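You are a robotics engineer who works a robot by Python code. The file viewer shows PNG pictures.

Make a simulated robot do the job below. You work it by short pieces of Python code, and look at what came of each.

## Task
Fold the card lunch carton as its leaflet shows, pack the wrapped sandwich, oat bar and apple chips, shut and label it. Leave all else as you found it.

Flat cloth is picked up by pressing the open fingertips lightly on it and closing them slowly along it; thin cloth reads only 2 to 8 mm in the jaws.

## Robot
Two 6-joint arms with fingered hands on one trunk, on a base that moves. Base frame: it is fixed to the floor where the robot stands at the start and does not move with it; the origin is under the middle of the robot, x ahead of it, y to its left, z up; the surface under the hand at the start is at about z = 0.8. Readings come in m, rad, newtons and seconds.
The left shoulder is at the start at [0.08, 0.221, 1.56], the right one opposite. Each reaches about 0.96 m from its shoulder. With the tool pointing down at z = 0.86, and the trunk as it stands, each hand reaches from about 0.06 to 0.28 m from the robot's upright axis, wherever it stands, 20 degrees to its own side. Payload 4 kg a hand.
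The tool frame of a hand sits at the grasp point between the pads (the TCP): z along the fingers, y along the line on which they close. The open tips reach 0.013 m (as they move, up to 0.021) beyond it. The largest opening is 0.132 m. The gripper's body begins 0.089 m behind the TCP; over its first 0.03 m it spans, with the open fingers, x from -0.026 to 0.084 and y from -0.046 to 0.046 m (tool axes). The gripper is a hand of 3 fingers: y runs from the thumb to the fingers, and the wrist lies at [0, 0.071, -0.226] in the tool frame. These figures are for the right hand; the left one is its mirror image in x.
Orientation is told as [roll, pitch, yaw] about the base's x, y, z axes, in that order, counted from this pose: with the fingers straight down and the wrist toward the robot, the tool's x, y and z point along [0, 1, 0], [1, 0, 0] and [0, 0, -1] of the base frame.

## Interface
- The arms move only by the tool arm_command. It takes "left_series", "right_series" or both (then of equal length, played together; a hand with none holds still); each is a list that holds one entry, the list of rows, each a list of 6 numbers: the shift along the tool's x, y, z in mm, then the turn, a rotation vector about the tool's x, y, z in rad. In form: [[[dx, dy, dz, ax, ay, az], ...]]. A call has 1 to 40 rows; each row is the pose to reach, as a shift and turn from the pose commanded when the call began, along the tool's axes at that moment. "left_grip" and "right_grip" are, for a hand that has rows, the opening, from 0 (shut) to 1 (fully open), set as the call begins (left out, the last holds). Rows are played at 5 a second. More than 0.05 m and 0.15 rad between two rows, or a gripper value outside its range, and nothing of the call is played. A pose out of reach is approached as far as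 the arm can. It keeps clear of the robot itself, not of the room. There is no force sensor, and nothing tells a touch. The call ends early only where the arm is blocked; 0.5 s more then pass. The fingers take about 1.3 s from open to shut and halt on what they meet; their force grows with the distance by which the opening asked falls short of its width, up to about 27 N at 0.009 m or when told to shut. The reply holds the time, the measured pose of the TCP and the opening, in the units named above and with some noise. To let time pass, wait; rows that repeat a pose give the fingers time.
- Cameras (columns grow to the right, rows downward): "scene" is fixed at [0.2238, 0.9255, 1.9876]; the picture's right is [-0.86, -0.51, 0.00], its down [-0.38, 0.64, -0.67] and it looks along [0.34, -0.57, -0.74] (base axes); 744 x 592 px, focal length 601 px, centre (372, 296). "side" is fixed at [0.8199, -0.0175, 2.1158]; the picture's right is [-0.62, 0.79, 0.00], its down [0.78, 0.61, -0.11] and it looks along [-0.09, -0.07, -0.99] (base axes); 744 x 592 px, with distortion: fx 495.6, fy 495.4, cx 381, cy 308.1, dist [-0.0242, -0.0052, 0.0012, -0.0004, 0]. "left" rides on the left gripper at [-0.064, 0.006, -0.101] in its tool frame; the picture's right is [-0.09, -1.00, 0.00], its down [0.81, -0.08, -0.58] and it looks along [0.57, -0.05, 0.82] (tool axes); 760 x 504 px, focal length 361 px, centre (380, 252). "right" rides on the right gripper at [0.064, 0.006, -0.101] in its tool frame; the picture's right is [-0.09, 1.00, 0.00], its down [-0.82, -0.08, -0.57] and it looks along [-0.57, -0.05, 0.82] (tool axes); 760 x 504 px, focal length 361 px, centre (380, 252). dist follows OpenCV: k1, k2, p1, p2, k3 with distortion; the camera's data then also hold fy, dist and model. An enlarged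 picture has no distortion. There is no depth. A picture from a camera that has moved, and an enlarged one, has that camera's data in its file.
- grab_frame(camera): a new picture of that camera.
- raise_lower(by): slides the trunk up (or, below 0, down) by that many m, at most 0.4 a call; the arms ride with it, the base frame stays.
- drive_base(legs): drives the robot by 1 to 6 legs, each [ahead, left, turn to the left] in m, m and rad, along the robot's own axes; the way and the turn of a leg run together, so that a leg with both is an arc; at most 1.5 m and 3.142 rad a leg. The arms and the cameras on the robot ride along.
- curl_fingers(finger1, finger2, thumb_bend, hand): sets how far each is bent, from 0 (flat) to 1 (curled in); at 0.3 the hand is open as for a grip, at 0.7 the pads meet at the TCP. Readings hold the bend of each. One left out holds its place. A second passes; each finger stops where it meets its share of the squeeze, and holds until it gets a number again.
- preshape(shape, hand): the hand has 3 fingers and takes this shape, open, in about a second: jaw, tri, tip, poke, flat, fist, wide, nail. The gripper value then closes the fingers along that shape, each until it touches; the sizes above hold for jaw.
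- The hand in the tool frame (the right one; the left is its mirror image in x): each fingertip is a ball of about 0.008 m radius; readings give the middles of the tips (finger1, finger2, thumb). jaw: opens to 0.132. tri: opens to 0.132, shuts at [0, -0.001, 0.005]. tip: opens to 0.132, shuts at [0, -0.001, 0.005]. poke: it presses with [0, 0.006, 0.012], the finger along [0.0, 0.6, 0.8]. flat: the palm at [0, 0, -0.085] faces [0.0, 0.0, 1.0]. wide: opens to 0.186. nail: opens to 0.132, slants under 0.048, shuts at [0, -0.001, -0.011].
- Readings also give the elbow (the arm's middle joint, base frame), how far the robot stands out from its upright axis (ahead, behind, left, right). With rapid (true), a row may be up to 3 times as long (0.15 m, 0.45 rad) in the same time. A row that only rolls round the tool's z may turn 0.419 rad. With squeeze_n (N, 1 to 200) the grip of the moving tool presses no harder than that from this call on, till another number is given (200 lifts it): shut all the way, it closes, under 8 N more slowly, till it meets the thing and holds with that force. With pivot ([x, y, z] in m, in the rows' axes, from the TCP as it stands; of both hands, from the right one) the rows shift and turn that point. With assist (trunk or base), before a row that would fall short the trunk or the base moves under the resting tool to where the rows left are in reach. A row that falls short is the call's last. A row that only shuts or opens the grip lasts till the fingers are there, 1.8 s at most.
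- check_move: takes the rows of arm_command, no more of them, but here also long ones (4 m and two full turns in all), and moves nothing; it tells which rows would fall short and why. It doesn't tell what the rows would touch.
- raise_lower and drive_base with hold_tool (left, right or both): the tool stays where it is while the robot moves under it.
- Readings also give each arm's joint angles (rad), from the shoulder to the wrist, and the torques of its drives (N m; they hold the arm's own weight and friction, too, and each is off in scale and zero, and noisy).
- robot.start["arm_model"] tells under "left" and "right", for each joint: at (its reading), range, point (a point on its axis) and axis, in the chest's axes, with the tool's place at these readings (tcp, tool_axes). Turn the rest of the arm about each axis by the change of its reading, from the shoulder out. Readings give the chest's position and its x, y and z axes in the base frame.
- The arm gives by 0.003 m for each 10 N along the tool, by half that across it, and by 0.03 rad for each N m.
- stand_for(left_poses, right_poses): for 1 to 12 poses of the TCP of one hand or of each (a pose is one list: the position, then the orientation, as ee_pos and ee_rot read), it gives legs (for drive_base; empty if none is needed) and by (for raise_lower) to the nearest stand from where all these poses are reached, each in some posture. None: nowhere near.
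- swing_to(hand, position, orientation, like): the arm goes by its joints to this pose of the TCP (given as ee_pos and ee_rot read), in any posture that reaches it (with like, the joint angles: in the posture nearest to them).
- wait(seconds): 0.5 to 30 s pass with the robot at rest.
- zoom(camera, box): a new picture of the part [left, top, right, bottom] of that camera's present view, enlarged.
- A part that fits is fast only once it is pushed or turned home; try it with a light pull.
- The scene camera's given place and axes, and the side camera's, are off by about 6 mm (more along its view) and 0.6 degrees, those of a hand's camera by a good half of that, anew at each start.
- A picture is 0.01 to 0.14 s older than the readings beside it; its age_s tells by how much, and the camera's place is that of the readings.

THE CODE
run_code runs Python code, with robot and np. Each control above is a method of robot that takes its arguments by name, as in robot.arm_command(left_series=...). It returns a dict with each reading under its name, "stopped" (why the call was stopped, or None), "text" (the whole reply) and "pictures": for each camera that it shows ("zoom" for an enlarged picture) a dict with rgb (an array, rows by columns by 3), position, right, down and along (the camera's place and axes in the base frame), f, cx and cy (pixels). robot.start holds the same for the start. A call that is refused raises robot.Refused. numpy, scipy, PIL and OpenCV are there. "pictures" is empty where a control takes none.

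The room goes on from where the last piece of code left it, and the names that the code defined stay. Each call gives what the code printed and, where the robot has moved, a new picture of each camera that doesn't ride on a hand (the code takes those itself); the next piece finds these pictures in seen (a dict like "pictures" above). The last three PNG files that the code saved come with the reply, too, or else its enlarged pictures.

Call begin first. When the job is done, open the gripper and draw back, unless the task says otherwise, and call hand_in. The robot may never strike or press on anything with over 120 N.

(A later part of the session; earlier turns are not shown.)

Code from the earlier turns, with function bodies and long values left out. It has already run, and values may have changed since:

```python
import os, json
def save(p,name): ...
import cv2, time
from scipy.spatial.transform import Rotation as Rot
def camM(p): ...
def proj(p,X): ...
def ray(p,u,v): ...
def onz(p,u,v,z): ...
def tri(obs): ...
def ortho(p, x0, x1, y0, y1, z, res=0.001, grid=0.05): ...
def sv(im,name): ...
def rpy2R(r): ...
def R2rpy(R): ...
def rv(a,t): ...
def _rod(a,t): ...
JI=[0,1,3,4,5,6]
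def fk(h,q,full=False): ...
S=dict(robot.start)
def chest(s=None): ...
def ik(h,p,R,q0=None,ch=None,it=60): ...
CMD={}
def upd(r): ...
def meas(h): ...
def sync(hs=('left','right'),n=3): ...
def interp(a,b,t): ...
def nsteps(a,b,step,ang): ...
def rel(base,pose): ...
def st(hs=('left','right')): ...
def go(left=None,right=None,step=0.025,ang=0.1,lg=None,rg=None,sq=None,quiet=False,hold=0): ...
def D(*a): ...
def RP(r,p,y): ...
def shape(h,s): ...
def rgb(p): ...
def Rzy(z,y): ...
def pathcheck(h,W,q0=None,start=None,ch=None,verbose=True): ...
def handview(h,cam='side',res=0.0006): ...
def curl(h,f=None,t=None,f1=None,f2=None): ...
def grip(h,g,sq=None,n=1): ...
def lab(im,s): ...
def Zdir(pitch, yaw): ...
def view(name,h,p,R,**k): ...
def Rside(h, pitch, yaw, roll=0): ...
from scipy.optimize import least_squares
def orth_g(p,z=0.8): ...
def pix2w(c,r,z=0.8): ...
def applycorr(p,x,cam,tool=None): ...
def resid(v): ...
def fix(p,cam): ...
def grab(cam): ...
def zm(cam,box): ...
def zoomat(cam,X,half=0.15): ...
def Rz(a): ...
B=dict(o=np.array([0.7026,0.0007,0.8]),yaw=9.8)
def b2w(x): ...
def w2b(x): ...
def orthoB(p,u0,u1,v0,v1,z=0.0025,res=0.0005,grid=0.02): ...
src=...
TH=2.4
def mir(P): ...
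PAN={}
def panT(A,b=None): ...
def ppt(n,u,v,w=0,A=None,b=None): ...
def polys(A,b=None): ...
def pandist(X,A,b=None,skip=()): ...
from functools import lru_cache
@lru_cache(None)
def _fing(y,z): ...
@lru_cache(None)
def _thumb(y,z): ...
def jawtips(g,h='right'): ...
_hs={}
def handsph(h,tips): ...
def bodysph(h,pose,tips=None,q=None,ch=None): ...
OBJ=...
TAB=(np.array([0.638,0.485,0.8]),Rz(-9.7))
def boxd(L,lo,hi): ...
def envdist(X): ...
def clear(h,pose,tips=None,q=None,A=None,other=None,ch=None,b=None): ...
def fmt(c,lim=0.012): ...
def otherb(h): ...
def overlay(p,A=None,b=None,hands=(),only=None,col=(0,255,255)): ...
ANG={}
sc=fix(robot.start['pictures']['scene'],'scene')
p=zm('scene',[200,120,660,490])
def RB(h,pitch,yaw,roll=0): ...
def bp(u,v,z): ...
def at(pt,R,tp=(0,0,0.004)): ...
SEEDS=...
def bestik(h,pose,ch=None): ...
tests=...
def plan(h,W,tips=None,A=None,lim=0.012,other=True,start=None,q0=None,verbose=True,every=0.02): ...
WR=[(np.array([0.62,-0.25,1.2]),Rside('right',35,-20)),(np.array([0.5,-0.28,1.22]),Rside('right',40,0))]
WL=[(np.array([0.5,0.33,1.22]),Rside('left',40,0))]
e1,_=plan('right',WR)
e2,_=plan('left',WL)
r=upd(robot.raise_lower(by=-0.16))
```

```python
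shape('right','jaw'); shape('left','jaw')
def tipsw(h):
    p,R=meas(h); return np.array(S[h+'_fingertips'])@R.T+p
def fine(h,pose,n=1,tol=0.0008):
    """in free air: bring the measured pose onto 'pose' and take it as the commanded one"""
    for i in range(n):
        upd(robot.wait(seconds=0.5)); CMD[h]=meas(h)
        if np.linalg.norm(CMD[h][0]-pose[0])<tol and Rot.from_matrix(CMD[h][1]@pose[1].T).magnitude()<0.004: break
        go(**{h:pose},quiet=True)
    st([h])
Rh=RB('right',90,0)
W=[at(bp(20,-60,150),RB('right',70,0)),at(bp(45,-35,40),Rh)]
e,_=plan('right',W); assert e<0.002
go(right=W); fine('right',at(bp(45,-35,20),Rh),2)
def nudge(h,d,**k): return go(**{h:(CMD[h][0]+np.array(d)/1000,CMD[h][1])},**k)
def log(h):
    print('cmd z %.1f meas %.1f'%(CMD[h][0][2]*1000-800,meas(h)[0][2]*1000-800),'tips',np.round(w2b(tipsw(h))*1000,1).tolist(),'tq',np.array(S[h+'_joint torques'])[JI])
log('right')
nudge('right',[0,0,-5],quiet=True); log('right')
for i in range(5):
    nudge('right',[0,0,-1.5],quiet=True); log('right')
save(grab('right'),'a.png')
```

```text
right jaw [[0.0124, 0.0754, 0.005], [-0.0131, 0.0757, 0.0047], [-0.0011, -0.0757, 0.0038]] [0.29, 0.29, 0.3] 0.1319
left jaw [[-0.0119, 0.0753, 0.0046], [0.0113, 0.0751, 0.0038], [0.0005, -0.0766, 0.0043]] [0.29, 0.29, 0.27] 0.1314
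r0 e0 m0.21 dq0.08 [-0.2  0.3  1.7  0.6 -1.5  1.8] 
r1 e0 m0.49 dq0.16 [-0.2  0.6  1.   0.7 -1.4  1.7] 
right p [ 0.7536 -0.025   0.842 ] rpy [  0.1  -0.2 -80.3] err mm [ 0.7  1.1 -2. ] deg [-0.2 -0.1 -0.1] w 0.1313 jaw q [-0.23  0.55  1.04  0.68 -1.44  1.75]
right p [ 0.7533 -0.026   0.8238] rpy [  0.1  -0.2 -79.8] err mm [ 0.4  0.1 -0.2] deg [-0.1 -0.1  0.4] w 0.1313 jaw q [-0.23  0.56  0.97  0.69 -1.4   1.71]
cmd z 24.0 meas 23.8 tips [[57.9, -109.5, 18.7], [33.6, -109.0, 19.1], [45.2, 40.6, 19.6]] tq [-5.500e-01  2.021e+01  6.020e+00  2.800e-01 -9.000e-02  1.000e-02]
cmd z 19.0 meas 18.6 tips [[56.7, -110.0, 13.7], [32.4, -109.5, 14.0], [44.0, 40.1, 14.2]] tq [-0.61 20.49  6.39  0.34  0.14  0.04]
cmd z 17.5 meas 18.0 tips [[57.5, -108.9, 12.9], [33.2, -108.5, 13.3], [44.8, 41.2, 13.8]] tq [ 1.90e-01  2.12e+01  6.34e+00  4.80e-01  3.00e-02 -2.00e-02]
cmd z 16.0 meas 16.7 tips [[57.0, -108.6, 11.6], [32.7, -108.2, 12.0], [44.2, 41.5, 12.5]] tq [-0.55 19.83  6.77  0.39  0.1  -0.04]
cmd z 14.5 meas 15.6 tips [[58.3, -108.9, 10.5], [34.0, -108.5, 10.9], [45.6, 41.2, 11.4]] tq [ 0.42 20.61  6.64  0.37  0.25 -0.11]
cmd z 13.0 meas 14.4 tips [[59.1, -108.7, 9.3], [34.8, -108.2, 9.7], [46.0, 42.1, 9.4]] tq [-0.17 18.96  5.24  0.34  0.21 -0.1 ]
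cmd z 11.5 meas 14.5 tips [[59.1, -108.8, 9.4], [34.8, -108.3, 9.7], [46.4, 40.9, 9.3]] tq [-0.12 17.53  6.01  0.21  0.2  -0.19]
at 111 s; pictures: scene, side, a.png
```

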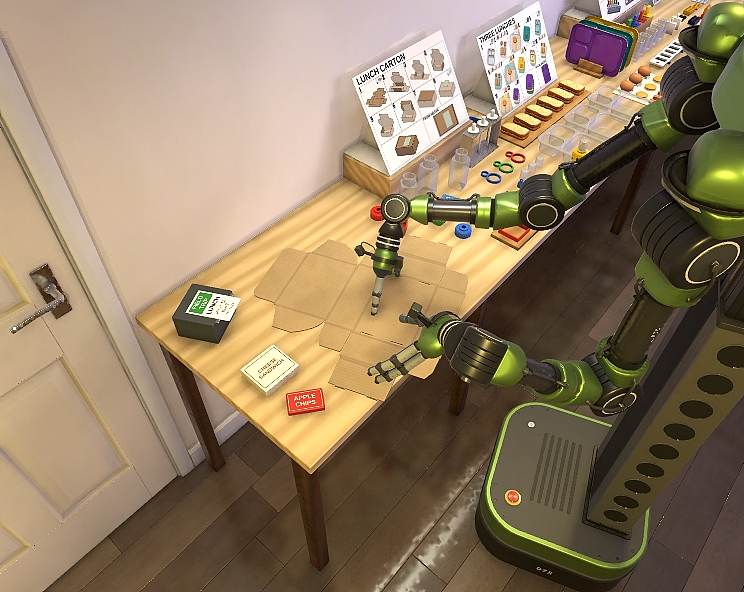

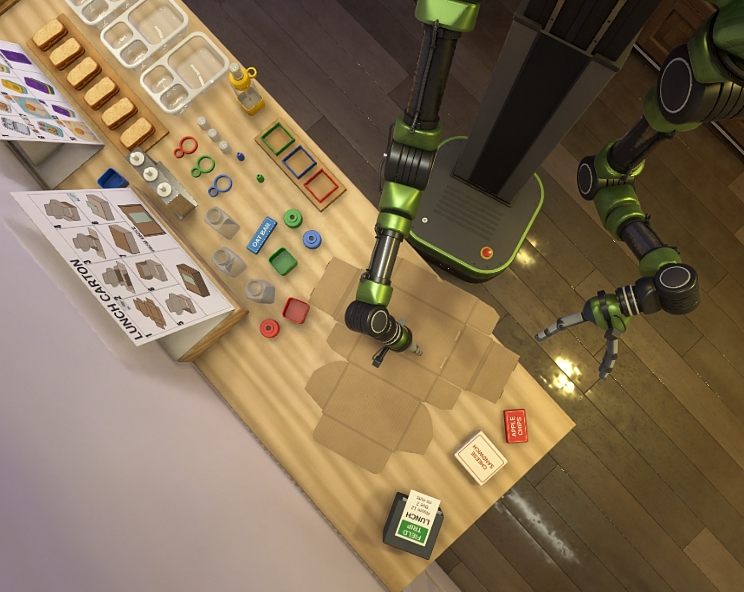

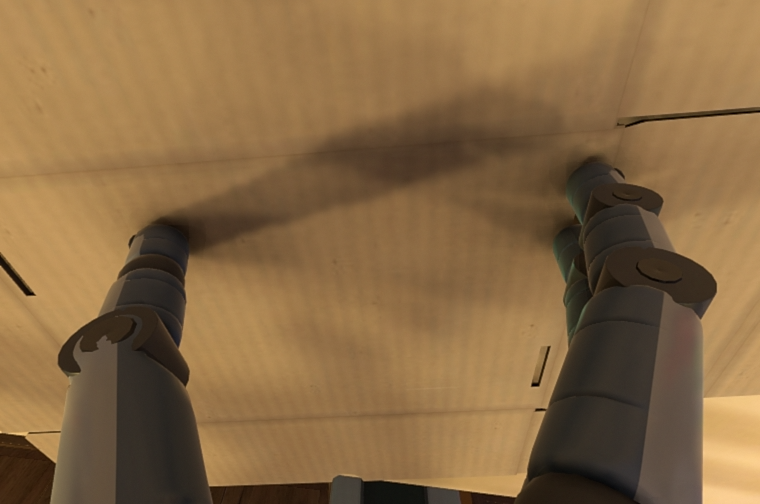

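```python
nudge('right',[0,0,-1.0],quiet=True); log('right')
grip('left',0.0,sq=8)
def touch(h,R,n,u,v,side,A,tips=None,tp=None,gap=0,use=('f1_2','f2_2','t_2')):
    tips=tips if tips is not None else S[h+'_fingertips']
    tp=np.mean(tips,0) if tp is None else np.array(tp)
    Rp,t=panT(A)[n]; nn=Rp[:,2]*side; c=Rp@np.array([u,v,0])/1000+t
    p=c-R@tp; X,r,l=bodysph(h,(p,R),tips); k=np.isin(l,use)
    d=((X[k]-c)@nn-r[k]-TH/2000).min()
    return (p+nn*(gap/1000-d),R)
def Aw(**k): a=dict(ANG); a.update(k); return a
R1=RB('left',0,0)
W0=[at(bp(-200,200,100),RB('left',20,0)),at(bp(-210,110,20),R1),at(bp(-200,100,-28),R1),at(bp(-147,100,-28),R1)]
e,q=plan('left',W0)
ths=[10,25,40,55,70,85,90]
W1=[touch('left',R1,'F',-143,100 if t<20 else 80,-1,Aw(F=t)) for t in ths]
plan('left',W1,A=[Aw(F=t) for t in ths],start=W0[-1],q0=q)
```

```text
cmd z 10.5 meas 14.7 tips [[58.0, -109.1, 9.9], [33.7, -109.1, 10.0], [45.9, 40.8, 10.9]] tq [-0.32 15.92  3.97 -0.12  0.03 -0.04]
left grip 0.0 [[-0.0118, 0.0028, 0.0057], [0.0121, 0.0038, 0.0054], [0.0002, -0.0041, 0.0029]] [0.72, 0.71, 0.7] 0.0001 None
l0 e0 m0.23 dq0.10 [ 0.6 -0.7  2.1  1.4 -1.2  0.1] 
l1 e0 m0.19 dq0.29 [-0.4 -0.6  1.5  2.7 -0.7 -1.2] 
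l2 e0 m0.06 dq0.09 [-0.4 -0.4  1.2  2.8 -0.8 -1.3] 
l3 e0 m0.16 dq0.10 [-0.3 -0.3  1.1  2.6 -0.8 -1.2] F:8(f1_2) eFL:8(f1_2)
l0 e0 m0.32 dq0.11 [-0.3 -0.4  1.3  2.5 -0.8 -1.1] F:0(f1_2) eFL:3(f1_2)
l1 e0 m0.18 dq0.07 [-0.4 -0.4  1.3  2.7 -0.7 -1.2] F:-0(f1_2) eFL:9(f1_2) table:11(f2_2)
l2 e0 m0.24 dq0.08 [-0.4 -0.4  1.4  2.6 -0.6 -1.1] F:0(f1_2)
l3 e0 m0.33 dq0.09 [-0.4 -0.4  1.5  2.5 -0.6 -1. ] F:0(f1_2)
l4 e0 m0.38 dq0.05 [-0.3 -0.4  1.5  2.4 -0.6 -0.9] F:-0(f1_2)
l5 e0 m0.47 dq0.05 [-0.3 -0.4  1.5  2.3 -0.6 -0.9] F:-0(f1_2)
l6 e0 m0.54 dq0.02 [-0.3 -0.4  1.5  2.3 -0.6 -0.8] F:-0(f1_2)
at 117 s; pictures: scene, side
```

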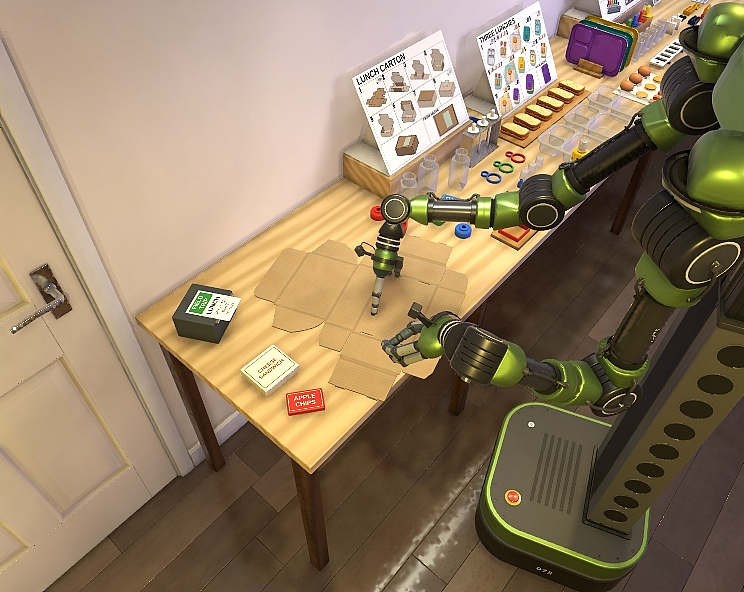

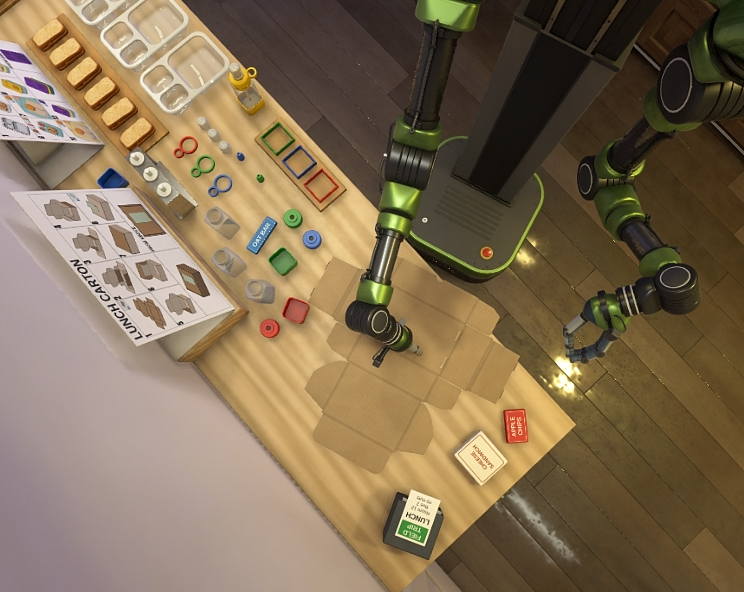

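```python
R1=RB('left',0,-22)
W0=[at(bp(-200,200,100),RB('left',20,-15)),at(bp(-210,125,20),R1),at(bp(-200,120,-28),R1),at(bp(-147,100,-28),R1)]
e,q=plan('left',W0)
ths=[10,25,40]
W1=[touch('left',R1,'F',-143,100 if t<20 else 90,-1,Aw(F=t)) for t in ths]
plan('left',W1,A=[Aw(F=t) for t in ths],start=W0[-1],q0=q)
assert e<0.002
go(left=W0[:3]); fine('left',W0[2]); go(left=W0[3],step=0.01)
a=grab('left')
go(left=W1,step=0.006)
def snap(A=None,half=0.3,c=None,hands=False,only=None):
    c=bp(40,0,40) if c is None else c
    hs=[bodysph(h,meas(h)) for h in('left','right')] if hands else ()
    global PS,PC
    PS=zoomat('side',c,half); PC=zoomat('scene',c,half)
    sv(np.hstack([overlay(PS,A,hands=hs,only=only),overlay(PC,A,hands=hs,only=only)]) if A is not False else np.hstack([rgb(PS),rgb(PC)]),'s.png')
snap(Aw(F=40)); sv(np.hstack([rgb(a),rgb(grab('left'))]),'a.png')
```

```text
l0 e0 m0.22 dq0.09 [ 0.8 -0.6  2.   1.3 -1.7  0.1] 
l1 e0 m0.33 dq0.12 [ 0.5 -0.4  1.4  1.6 -1.6 -0.6] 
l2 e0 m0.43 dq0.09 [ 0.5 -0.3  1.1  1.6 -1.5 -0.7] 
l3 e0 m0.53 dq0.09 [ 0.2 -0.2  1.1  1.7 -1.4 -0.7] eFL:7(f1_2) F:8(f1_2)
l0 e0 m0.65 dq0.12 [ 0.2 -0.3  1.2  1.7 -1.4 -0.7] F:-0(f1_2) eFL:1(f1_2)
l1 e0 m0.67 dq0.05 [ 0.2 -0.3  1.3  1.8 -1.3 -0.6] F:-0(f1_2) eFL:2(f1_2)
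l2 e0 m0.71 dq0.08 [ 0.2 -0.3  1.4  1.7 -1.3 -0.6] F:0(f1_2) eFL:7(f1_2)
left p [0.5074 0.2267 0.9761] rpy [-60.7   0.7  91.8] err mm [ 26.2 140.9 204.1] deg [ 2.  29.3 13.5] w 0.0001 jaw q [ 0.7  -0.42  2.22  1.21 -1.69  0.56]
left p [0.5071 0.2267 0.976 ] rpy [-60.6   0.7  91.8] err mm [ 25.9 140.9 204. ] deg [ 2.  29.4 13.5] w 0.0001 jaw q [ 0.7  -0.42  2.22  1.21 -1.69  0.56]
left p [0.5591 0.2279 0.9514] rpy [-60.6   0.7  91.8] err mm [ 22.3 152.8 179.4] deg [ 2.  29.4 13.5] w 0.0001 jaw q [ 0.56 -0.32  2.08  1.18 -1.54  0.58]
left p [0.5948 0.2217 0.996 ] rpy [-60.6   0.7  91.8] err mm [ 50.4 156.  167.3] deg [ 2.  29.4 13.5] w 0.0001 jaw q [ 0.46 -0.23  2.15  1.14 -1.51  0.75]
Traceback (most recent call last):
  File "code24", line 17, in <module>
    snap(Aw(F=40)); sv(np.hstack([rgb(a),rgb(grab('left'))]),'a.png')
    ~~~~^^^^^^^^^^
  File "code24", line 16, in snap
    sv(np.hstack([overlay(PS,A,hands=hs,only=only),overlay(PC,A,hands=hs,only=only)]) if A is not False else np.hstack([rgb(PS),rgb(PC)]),'s.png')
       ~~~~~~~~~^^^^^^^^^^^^^^^^^^^^^^^^^^^^^^^^^^^^^^^^^^^^^^^^^^^^^^^^^^^^^^^^^^^^^
ValueError: all the input array dimensions except for the concatenation axis must match exactly, but along dimension 0, the array at index 0 has size 590 and the array at index 1 has size 592
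at 125 s; pictures: scene, side, 143_zoom.png, 144_zoom.png
```

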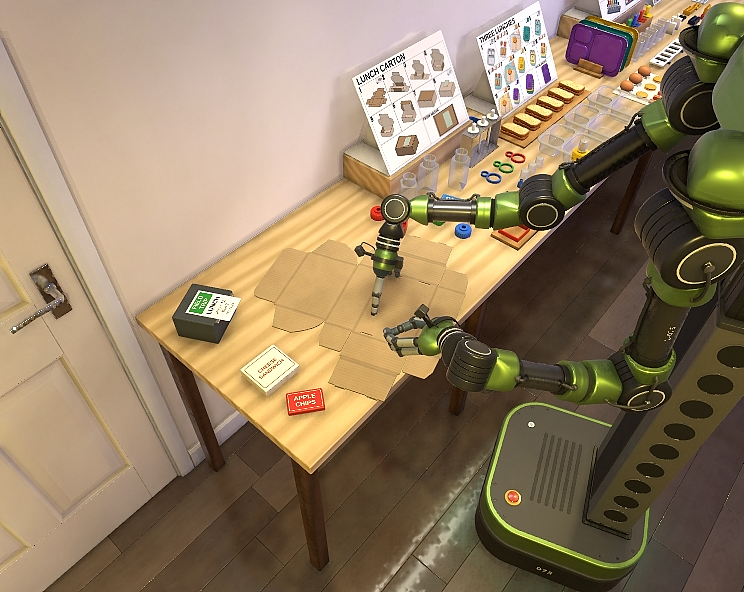

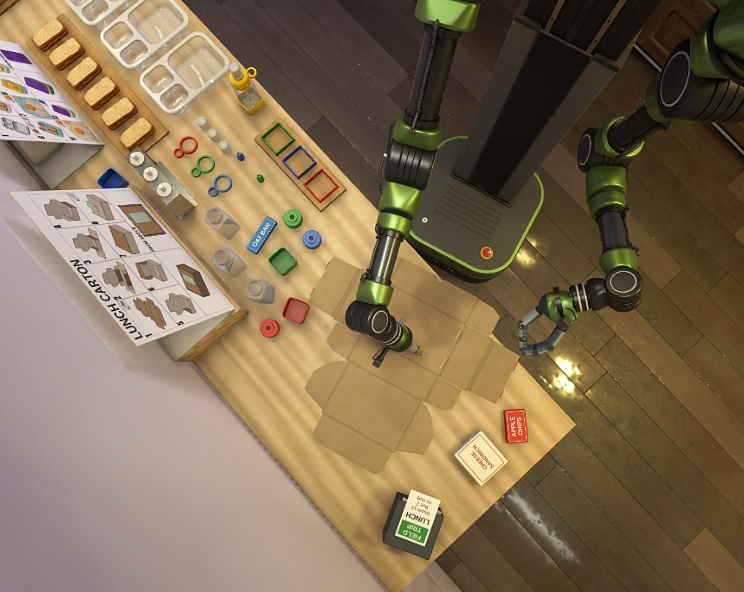

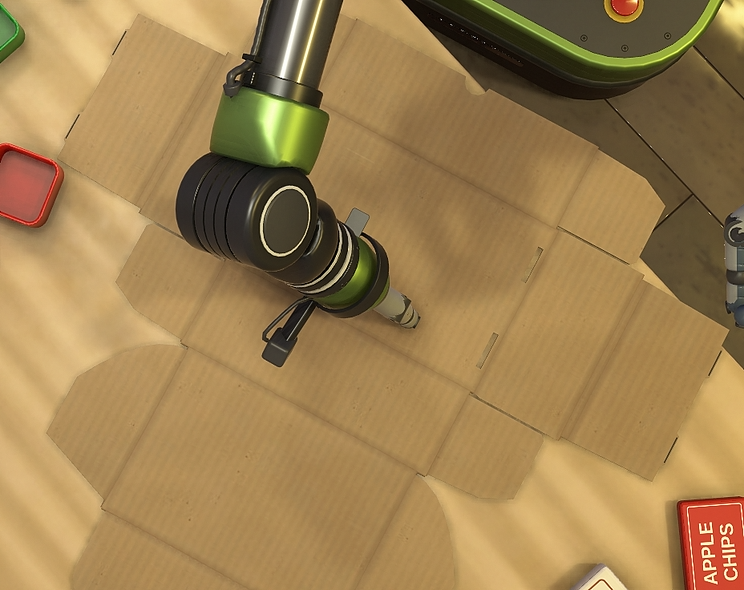

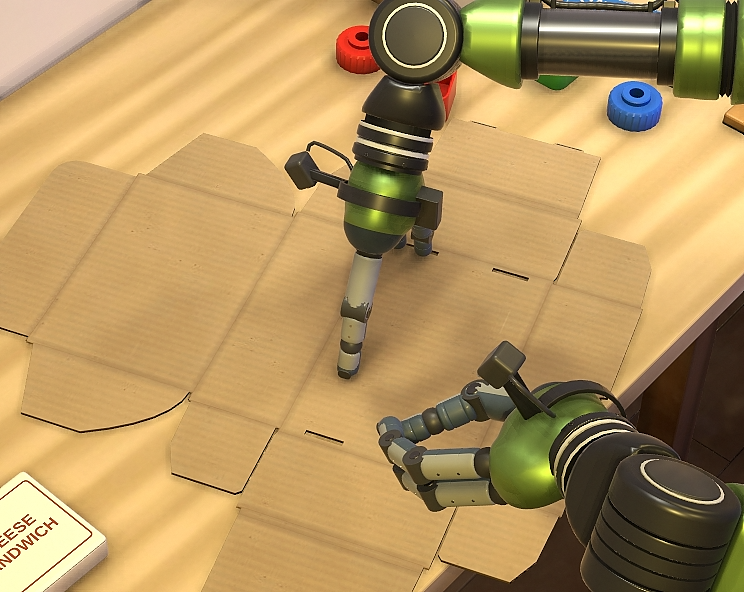

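```python
sync('left')
r=robot.check_move(left_series=[[rel(CMD['left'],w) for w in W0]])
print({k:v for k,v in r.items() if k!='pictures'})
def hs_(ims):
    H=max(i.shape[0] for i in ims); return np.hstack([np.pad(i,((0,H-i.shape[0]),(0,0),(0,0))) for i in ims])
def snap(A=None,half=0.3,c=None,hands=False,only=None):
    c=bp(40,0,40) if c is None else c
    hs=[bodysph(h,meas(h)) for h in('left','right')] if hands else ()
    global PS,PC
    PS=zoomat('side',c,half); PC=zoomat('scene',c,half)
    sv(hs_([overlay(PS,A,hands=hs,only=only),overlay(PC,A,hands=hs,only=only)]) if A is not False else hs_([rgb(PS),rgb(PC)]),'s.png')
```

```text
{'stopped': None, 'text': "left hand would fall short: row 1, 2, 3, 4 (row 1: the arm would meet the robot's body; short by 0.091 m and 0.105 rad; another posture of the arm reaches the last pose; with assist the robot looks for a place from which the rows are in reach)\nleft fingertips at the last pose, as now bent (base frame): [[0.542, 0.077, 0.784], [0.541, 0.078, 0.76], [0.539, 0.07, 0.772]]", 'left hand would fall short': "row 1, 2, 3, 4 (row 1: the arm would meet the robot's body; short by 0.091 m and 0.105 rad; another posture of the arm reaches the last pose; with assist the robot looks for a place from which the rows are in reach)", 'left fingertips at the last pose, as now bent (base frame)': [[0.542, 0.077, 0.784], [0.541, 0.078, 0.76], [0.539, 0.07, 0.772]]}
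at 126 s; pictures: scene, side
```

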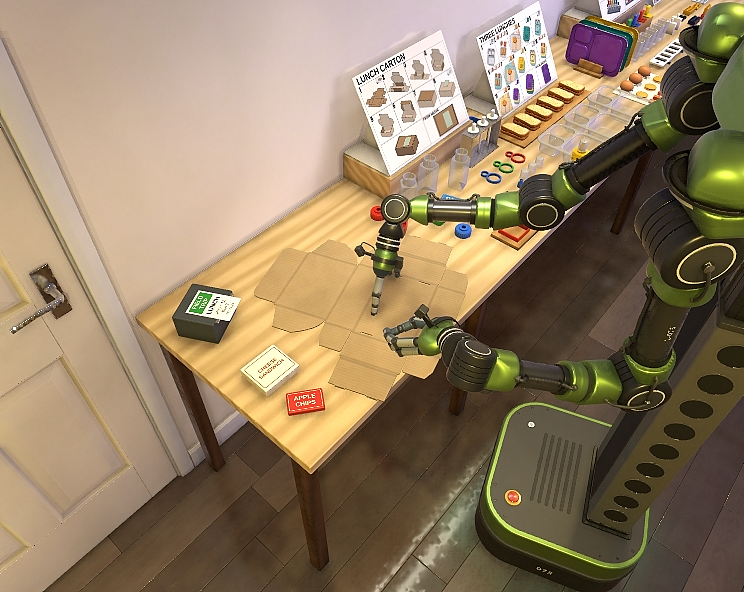

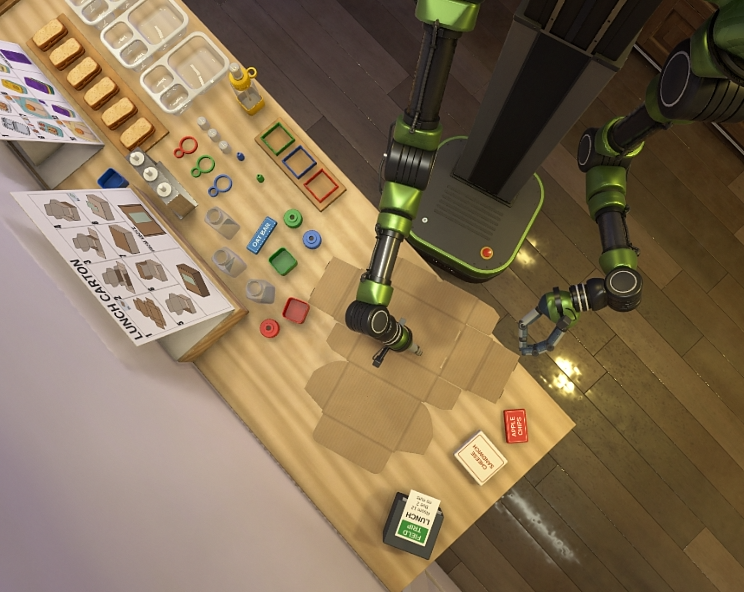

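```python
_go=go
def chk(left=None,right=None,quiet=False):
    kw={}
    W={h:([w] if isinstance(w,tuple) else list(w)) for h,w in(('left',left),('right',right)) if w is not None}
    n=max(len(w) for w in W.values()); ok=True
    for h in W:
        w=W[h]+[W[h][-1]]*(n-len(W[h])); kw[h+'_series']=[[rel(CMD[h],x) for x in w[:40]]]
    r=robot.check_move(**kw)
    bad=[(k,v) for k,v in r.items() if 'short' in k]
    if bad and not quiet: print(bad)
    return not bad
def go(left=None,right=None,check=True,maxerr=0.02,**k):
    if check and not chk(left,right): raise RuntimeError('would fall short')
    r=_go(left=left,right=right,**k)
    for h,w in(('left',left),('right',right)):
        if w is not None and (np.linalg.norm(meas(h)[0]-CMD[h][0])>maxerr or 'short' in r['text']):
            print(r['text']); st([h]); CMD[h]=meas(h); raise RuntimeError('fell short')
    return r
_clear=clear
def clear(h,pose,tips=None,q=None,A=None,other=None,ch=None,b=None):
    out=_clear(h,pose,tips,q,A,other,ch,b)
    if q is not None:
        _,_,P,_=fk(h,q,True); out['body']=(float(boxd(P[2:3],[-0.25,-0.08,-2],[0.02,0.08,0])[0]-0.065),'elbow')
    return out
_handsph=handsph
def handsph(h,tips):
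    C,r,l=_handsph(h,tips); sx=1 if h=='right' else -1
    return np.vstack([C,[[-0.038*sx,0,-0.135]]]),np.r_[r,0.018],np.r_[l,['tag']]
R1=RB('left',0,-22)
W0=[at(bp(-120,340,120),RB('left',45,-10)),at(bp(-150,340,20),RB('left',35,-10)),at(bp(-170,300,-20),RB('left',15,-10)),at(bp(-185,120,-28),R1),at(bp(-147,100,-28),R1)]
e,q=plan('left',W0,lim=0.03); print(chk(left=W0))
```

```text
l0 e0 m0.10 dq0.06 [ 0.8 -0.1  2.   1.1 -1.9  0.7] 
l1 e0 m0.13 dq0.08 [ 0.9 -0.2  1.7  1.1 -1.8  0.2] 
l2 e0 m0.25 dq0.14 [ 1.  -0.2  1.3  1.3 -1.7 -0.3] 
l3 e0 m0.28 dq0.09 [ 0.4 -0.3  1.1  1.6 -1.5 -0.7] eFL:23(f1_2) F:24(f1_2) body:24(elbow)
l4 e0 m0.55 dq0.07 [ 0.2 -0.2  1.1  1.7 -1.4 -0.7] eFL:7(f1_2) F:8(f1_2) table:17(f1_2)
True
at 126 s; pictures: scene, side
```

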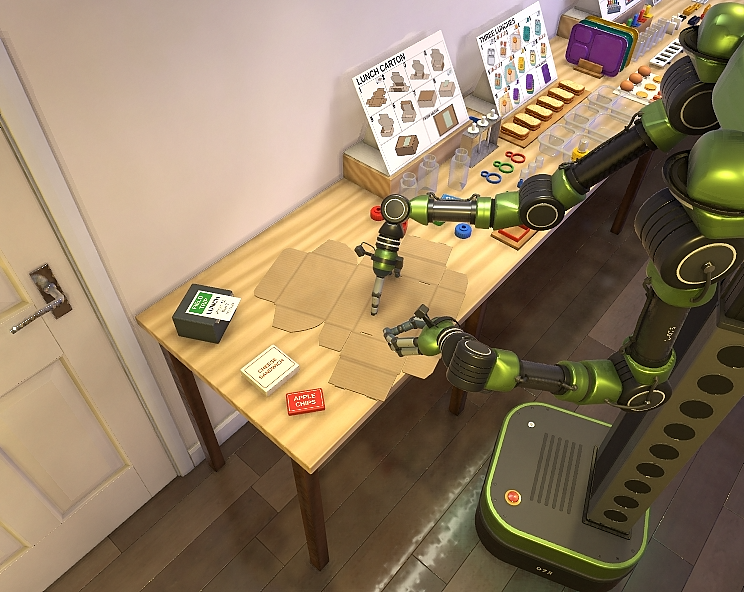

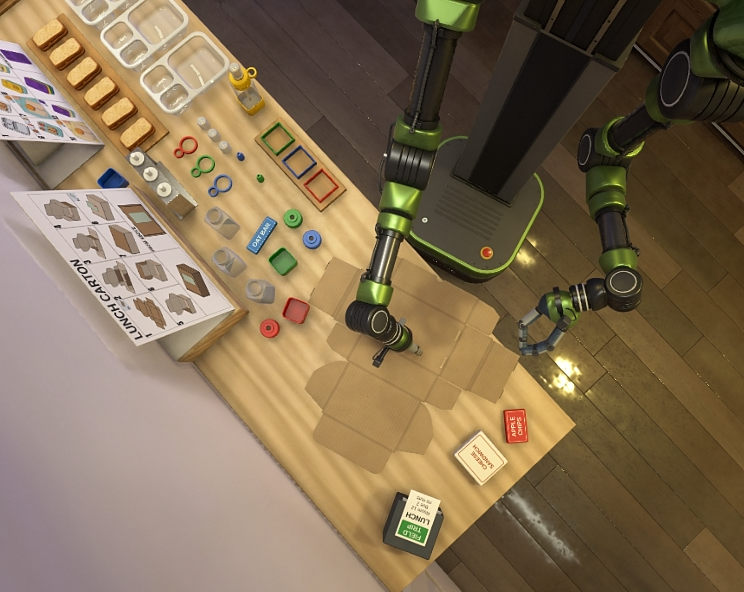

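```python
go(left=W0[:4]); fine('left',W0[3]); go(left=W0[4],step=0.01)
a=grab('left'); log('right')
ths=[10,25,40]
W1=[touch('left',R1,'F',-143,100 if t<20 else 90,-1,Aw(F=t)) for t in ths]
go(left=W1,step=0.006); log('right')
snap(Aw(F=40)); sv(hs_([rgb(a),rgb(grab('left'))]),'a.png')
```

```text
left p [0.4983 0.0882 0.7743] rpy [-90.1  -0.2  77.7] err mm [ 2.3 -0.1  2.3] deg [ 0.2 -0.1 -0.1] w 0.0001 jaw q [ 0.41 -0.3   1.14  1.63 -1.5  -0.74]
left p [0.4943 0.0863 0.771 ] rpy [-90.4   0.2  77.8] err mm [-1.7 -2.  -1. ] deg [-0.2 -0.3  0. ] w 0.0001 jaw q [ 0.42 -0.3   1.12  1.63 -1.52 -0.75]
left p [0.5349 0.0729 0.7692] rpy [-90.4   0.2  77.8] err mm [-1.9 -2.2 -2.8] deg [-0.2 -0.3  0. ] w 0.0001 jaw q [ 0.23 -0.22  1.05  1.76 -1.38 -0.76]
cmd z 10.5 meas 14.3 tips [[59.1, -109.1, 9.6], [35.2, -108.4, 9.8], [46.1, 40.3, 9.3]] tq [-0.11 15.66  2.88 -0.23  0.09 -0.02]
left p [0.5419 0.0662 0.8255] rpy [-90.    0.2  77.9] err mm [-2.8  0.8 -3. ] deg [-0.2  0.1  0.1] w 0.0001 jaw q [ 0.18 -0.34  1.37  1.74 -1.3  -0.57]
cmd z 10.5 meas 19.1 tips [[59.0, -108.4, 14.9], [34.4, -108.7, 15.4], [46.6, 41.8, 14.0]] tq [ 0.28 11.31  0.82 -0.84 -0.1  -0.06]
at 138 s; pictures: scene, side, s.png, a.png
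```

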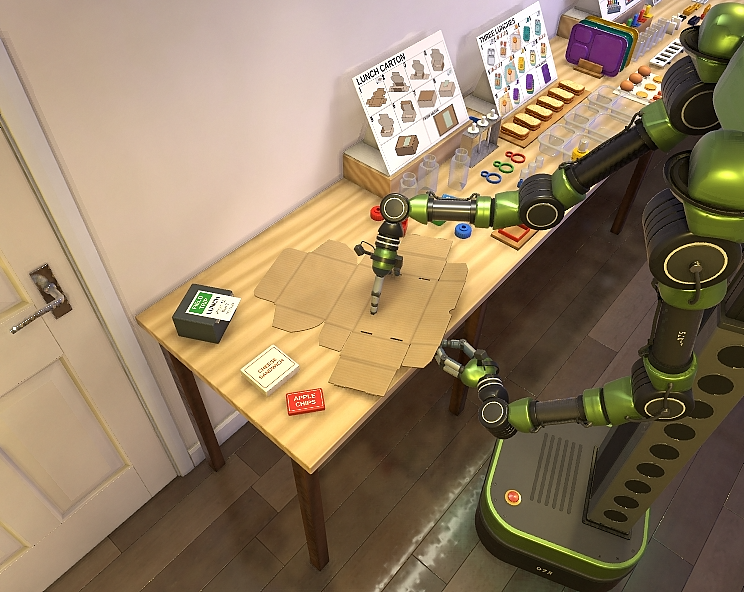

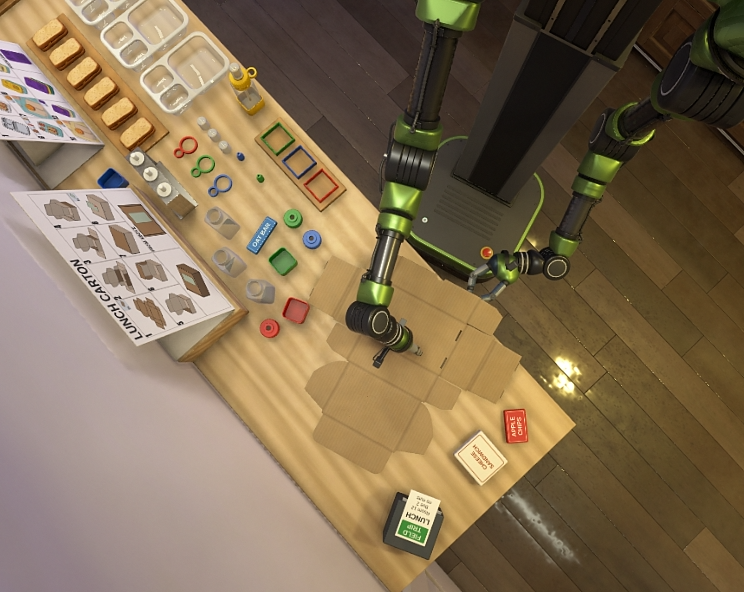

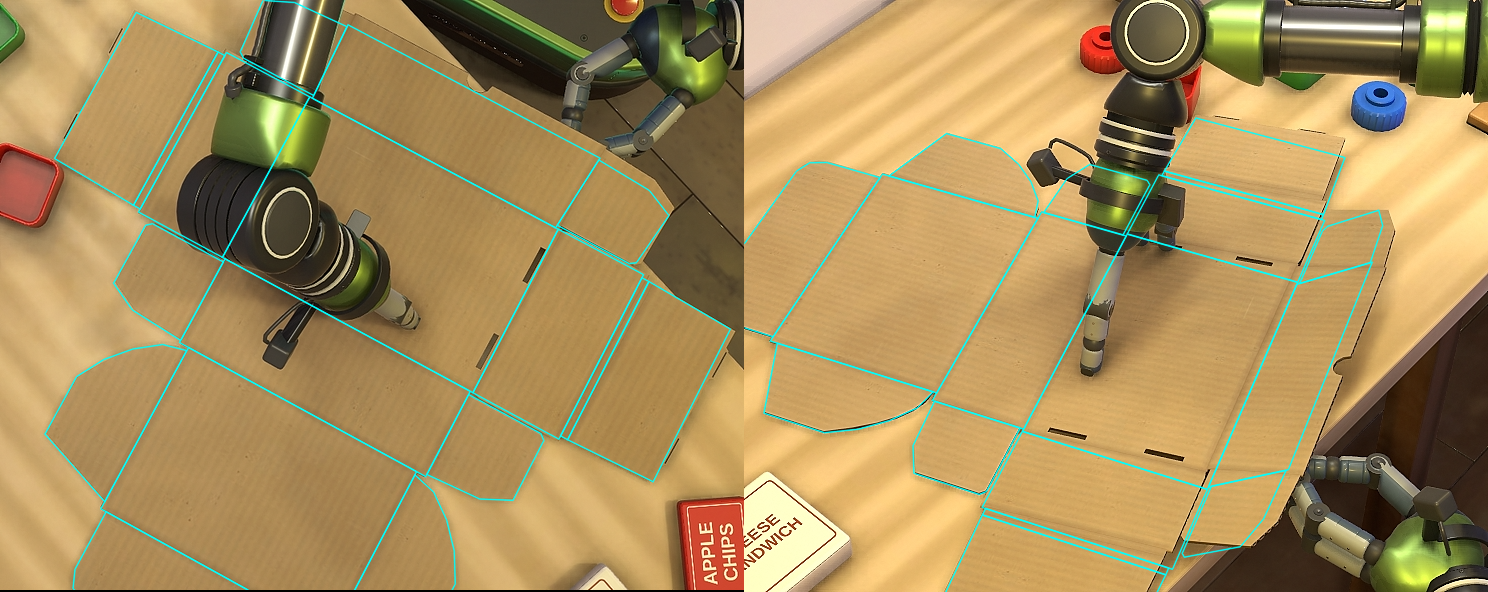

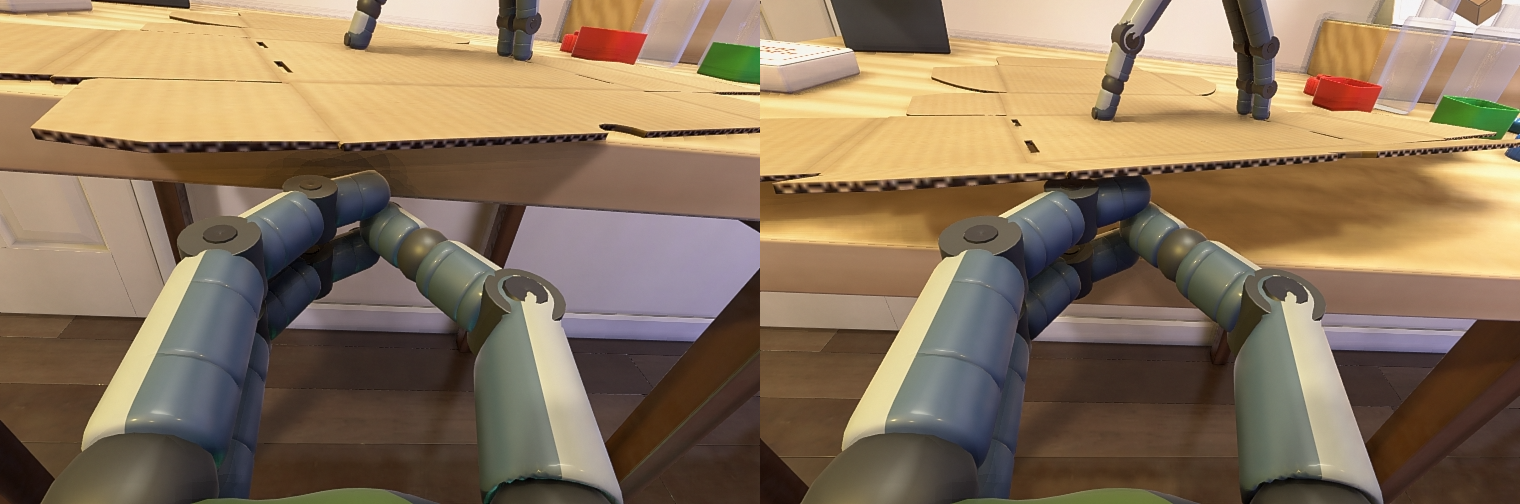

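```python
go(left=[W1[0],W0[4]],step=0.008,quiet=True)
nudge('right',[0,0,20],quiet=True)
def hold(h,pose,depth=5.0,above=12):
    """pose = where the tips just touch; press by depth mm"""
    up=(pose[0]+[0,0,above/1000],pose[1]); go(**{h:up},quiet=True); fine(h,up,2)
    go(**{h:(pose[0]-[0,0,depth/1000],pose[1])},step=0.005,quiet=True); log(h)
hold('right',at(bp(-35,-10,10.5),Rh))
go(left=W1,step=0.006); log('right')
snap(Aw(F=40)); save(grab('left'),'a.png')
```

```text
right p [ 0.6708 -0.0169  0.8251] rpy [  0.1   0.1 -80.2] err mm [ 1.  -1.8 -1.4] deg [ 0.1 -0.1 -0. ] w 0.1312 jaw q [-0.31  0.33  1.34  0.67 -1.44  1.86]
cmd z 9.5 meas 14.4 tips [[-22.2, -85.6, 10.0], [-46.0, -85.4, 9.1], [-33.0, 64.4, 9.9]] tq [-0.21 10.56  2.48 -0.4  -0.08 -0.04]
left p [0.5415 0.0653 0.8243] rpy [-89.8   0.2  77.9] err mm [-3.2 -0.1 -4.2] deg [-0.2  0.2  0.1] w 0.0001 jaw q [ 0.18 -0.34  1.36  1.74 -1.3  -0.57]
cmd z 9.5 meas 14.6 tips [[-21.2, -85.0, 10.0], [-45.2, -85.5, 9.4], [-32.7, 64.1, 10.1]] tq [ 0.02  9.7   3.6  -0.25  0.07 -0.23]
at 150 s; pictures: scene, side, s.png, a.png
```

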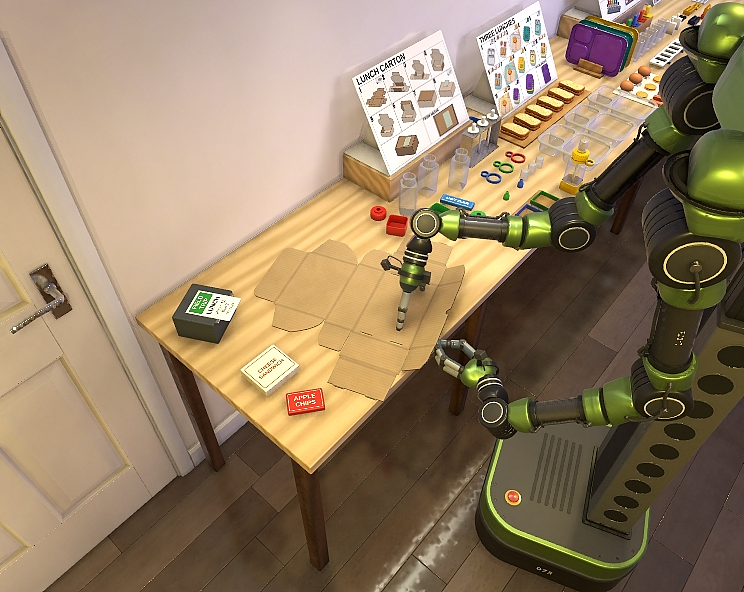

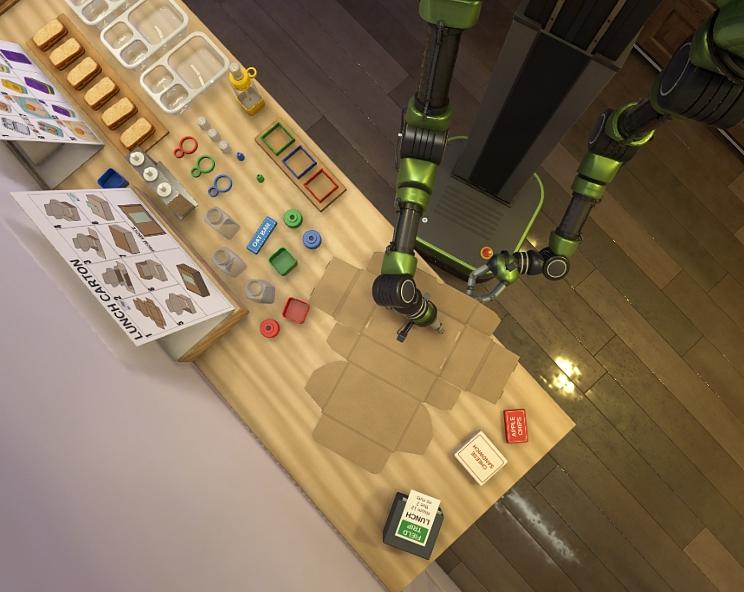

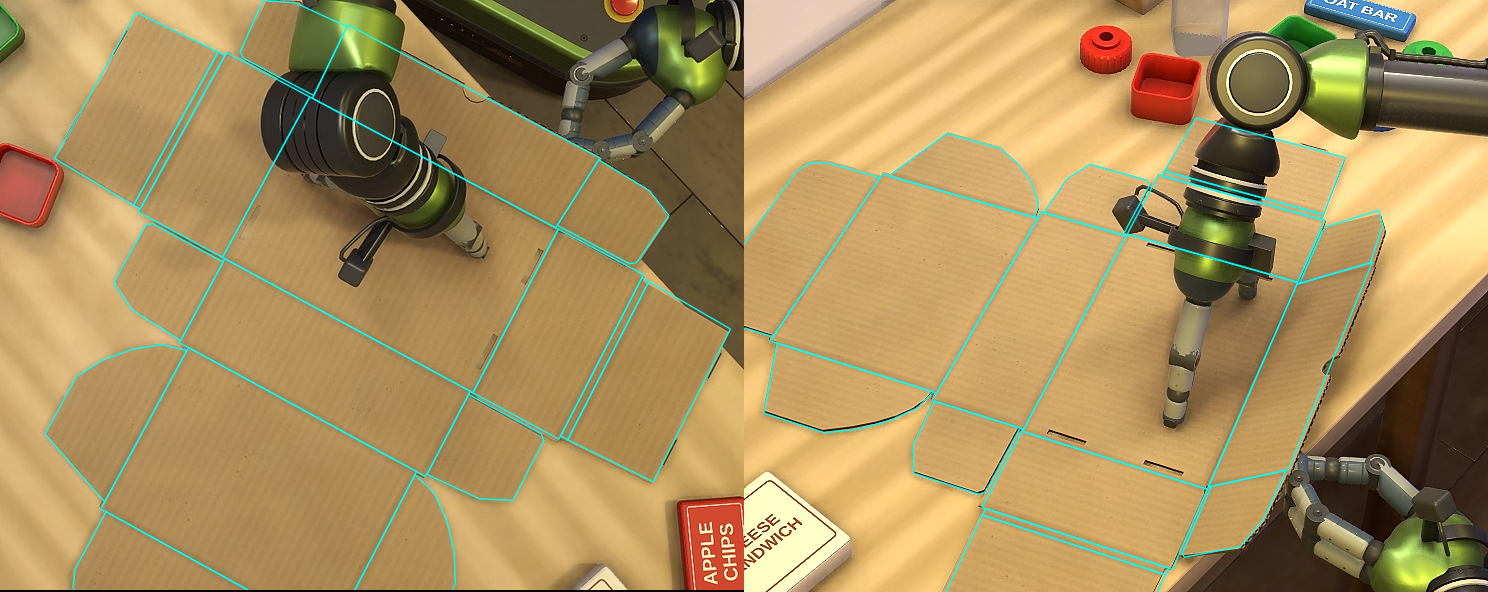

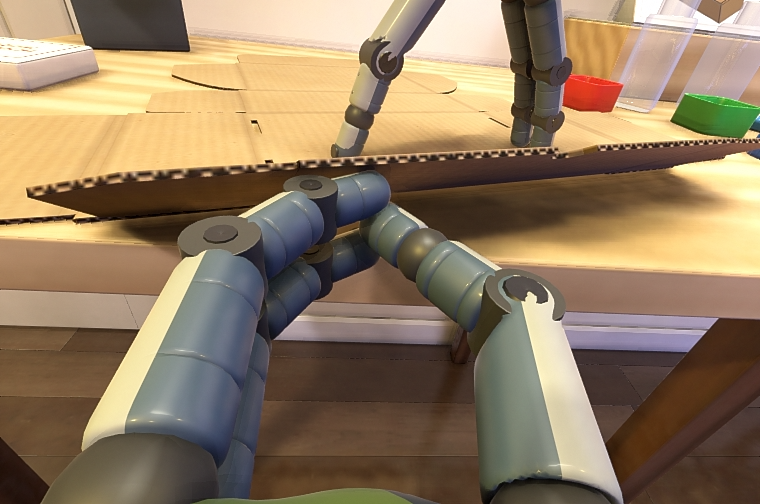

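```python
ths=[55,70,85,95]
W2=[touch('left',R1,'F',-138,70,-1,Aw(F=t)) for t in ths]
plan('left',W2,A=[Aw(F=t) for t in ths])
go(left=W2,step=0.006); log('right')
snap(Aw(F=95)); os.rename('s.png','s1.png')
go(left=[W2[1],W2[0],W1[2],W1[1]],step=0.008)
def edgemaps(p,s=1.2):
    im=np.log(rgb(p).astype('float32')+15); im=cv2.GaussianBlur(im,(0,0),s)
    return cv2.Sobel(im,cv2.CV_32F,1,0,ksize=3)/8,cv2.Sobel(im,cv2.CV_32F,0,1,ksize=3)/8
def escore(views,A,names,b=None):
    PP=polys(A,b); tot=0
    for p,(gx,gy) in views:
        for n in names:
            Pn=PP[n]; Q=np.roll(Pn,-1,0)
            for a,c in zip(Pn,Q):
                L=np.linalg.norm(c-a); k=max(2,int(L/0.004)); X=a+(c-a)*((np.arange(k)+.5)/k)[:,None]
                if ((X-p['position'])@p['along']).min()<0.02: continue
                uv=proj(p,X); d=uv[-1]-uv[0]; d/=np.linalg.norm(d)+1e-9
                ok=(uv[:,0]>1)&(uv[:,1]>1)&(uv[:,0]<gx.shape[1]-2)&(uv[:,1]<gx.shape[0]-2)
                if ok.sum()<2: continue
                i=np.round(uv[ok]).astype(int); g1=gx[i[:,1],i[:,0]]; g2=gy[i[:,1],i[:,0]]
                gn=np.linalg.norm(-d[1]*g1+d[0]*g2,axis=1); gt=np.linalg.norm(d[0]*g1+d[1]*g2,axis=1)
                tot+=np.clip(gn-1.5*gt,0,0.05).sum()
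    return tot
def kids(n): return [n]+[k for c in PAN if PAN[c][0]==n for k in kids(c)]
def fitang(n,lo,hi,pics=None,deep=False,A=None,stp=1.0):
    views=[(p,edgemaps(p)) for p in (pics or [PS,PC])]; A=dict(ANG if A is None else A)
    ts=np.arange(lo,hi+.1,stp); sc=np.array([escore(views,{**A,n:t},kids(n) if deep else [n]) for t in ts]); i=sc.argmax()
    far=sc[np.abs(ts-ts[i])>7]
    print(n,'=',ts[i],'score %.2f next %.2f'%(sc[i],far.max() if len(far) else 0)); return float(ts[i])
snap(False); ANG['F']=fitang('F',25,100,deep=True); snap()
```

```text
l0 e0 m0.77 dq0.06 [ 0.1 -0.3  1.4  1.8 -1.2 -0.5] F:-9(t_2) eFL:2(f1_1)
l1 e0 m0.83 dq0.05 [ 0.1 -0.3  1.4  1.8 -1.2 -0.5] F:-0(f1_2)
l2 e0 m0.84 dq0.03 [ 0.1 -0.3  1.4  1.8 -1.2 -0.4] F:-0(f1_2)
l3 e0 m0.84 dq0.02 [ 0.1 -0.3  1.4  1.8 -1.2 -0.4] F:-0(f2_2)
left p [0.5987 0.0534 0.8627] rpy [-90.3   0.2  77.8] err mm [-6.1 -2.1 -0.4] deg [-0.2 -0.3 -0. ] w 0.0001 jaw q [ 0.05 -0.27  1.44  1.76 -1.17 -0.44]
cmd z 9.5 meas 14.7 tips [[-21.2, -85.6, 10.1], [-45.2, -86.0, 9.5], [-32.5, 63.6, 10.2]] tq [-0.48  9.96  2.33  0.02  0.   -0.16]
left p [0.5372 0.0647 0.8082] rpy [-90.2   0.2  77.9] err mm [-2.2  0.2 -1.9] deg [-0.2 -0.1  0.1] w 0.0001 jaw q [ 0.18 -0.32  1.29  1.76 -1.32 -0.63]
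F = 56.0 score 12.36 next 12.06
at 157 s; pictures: scene, side, s1.png, s.png
```

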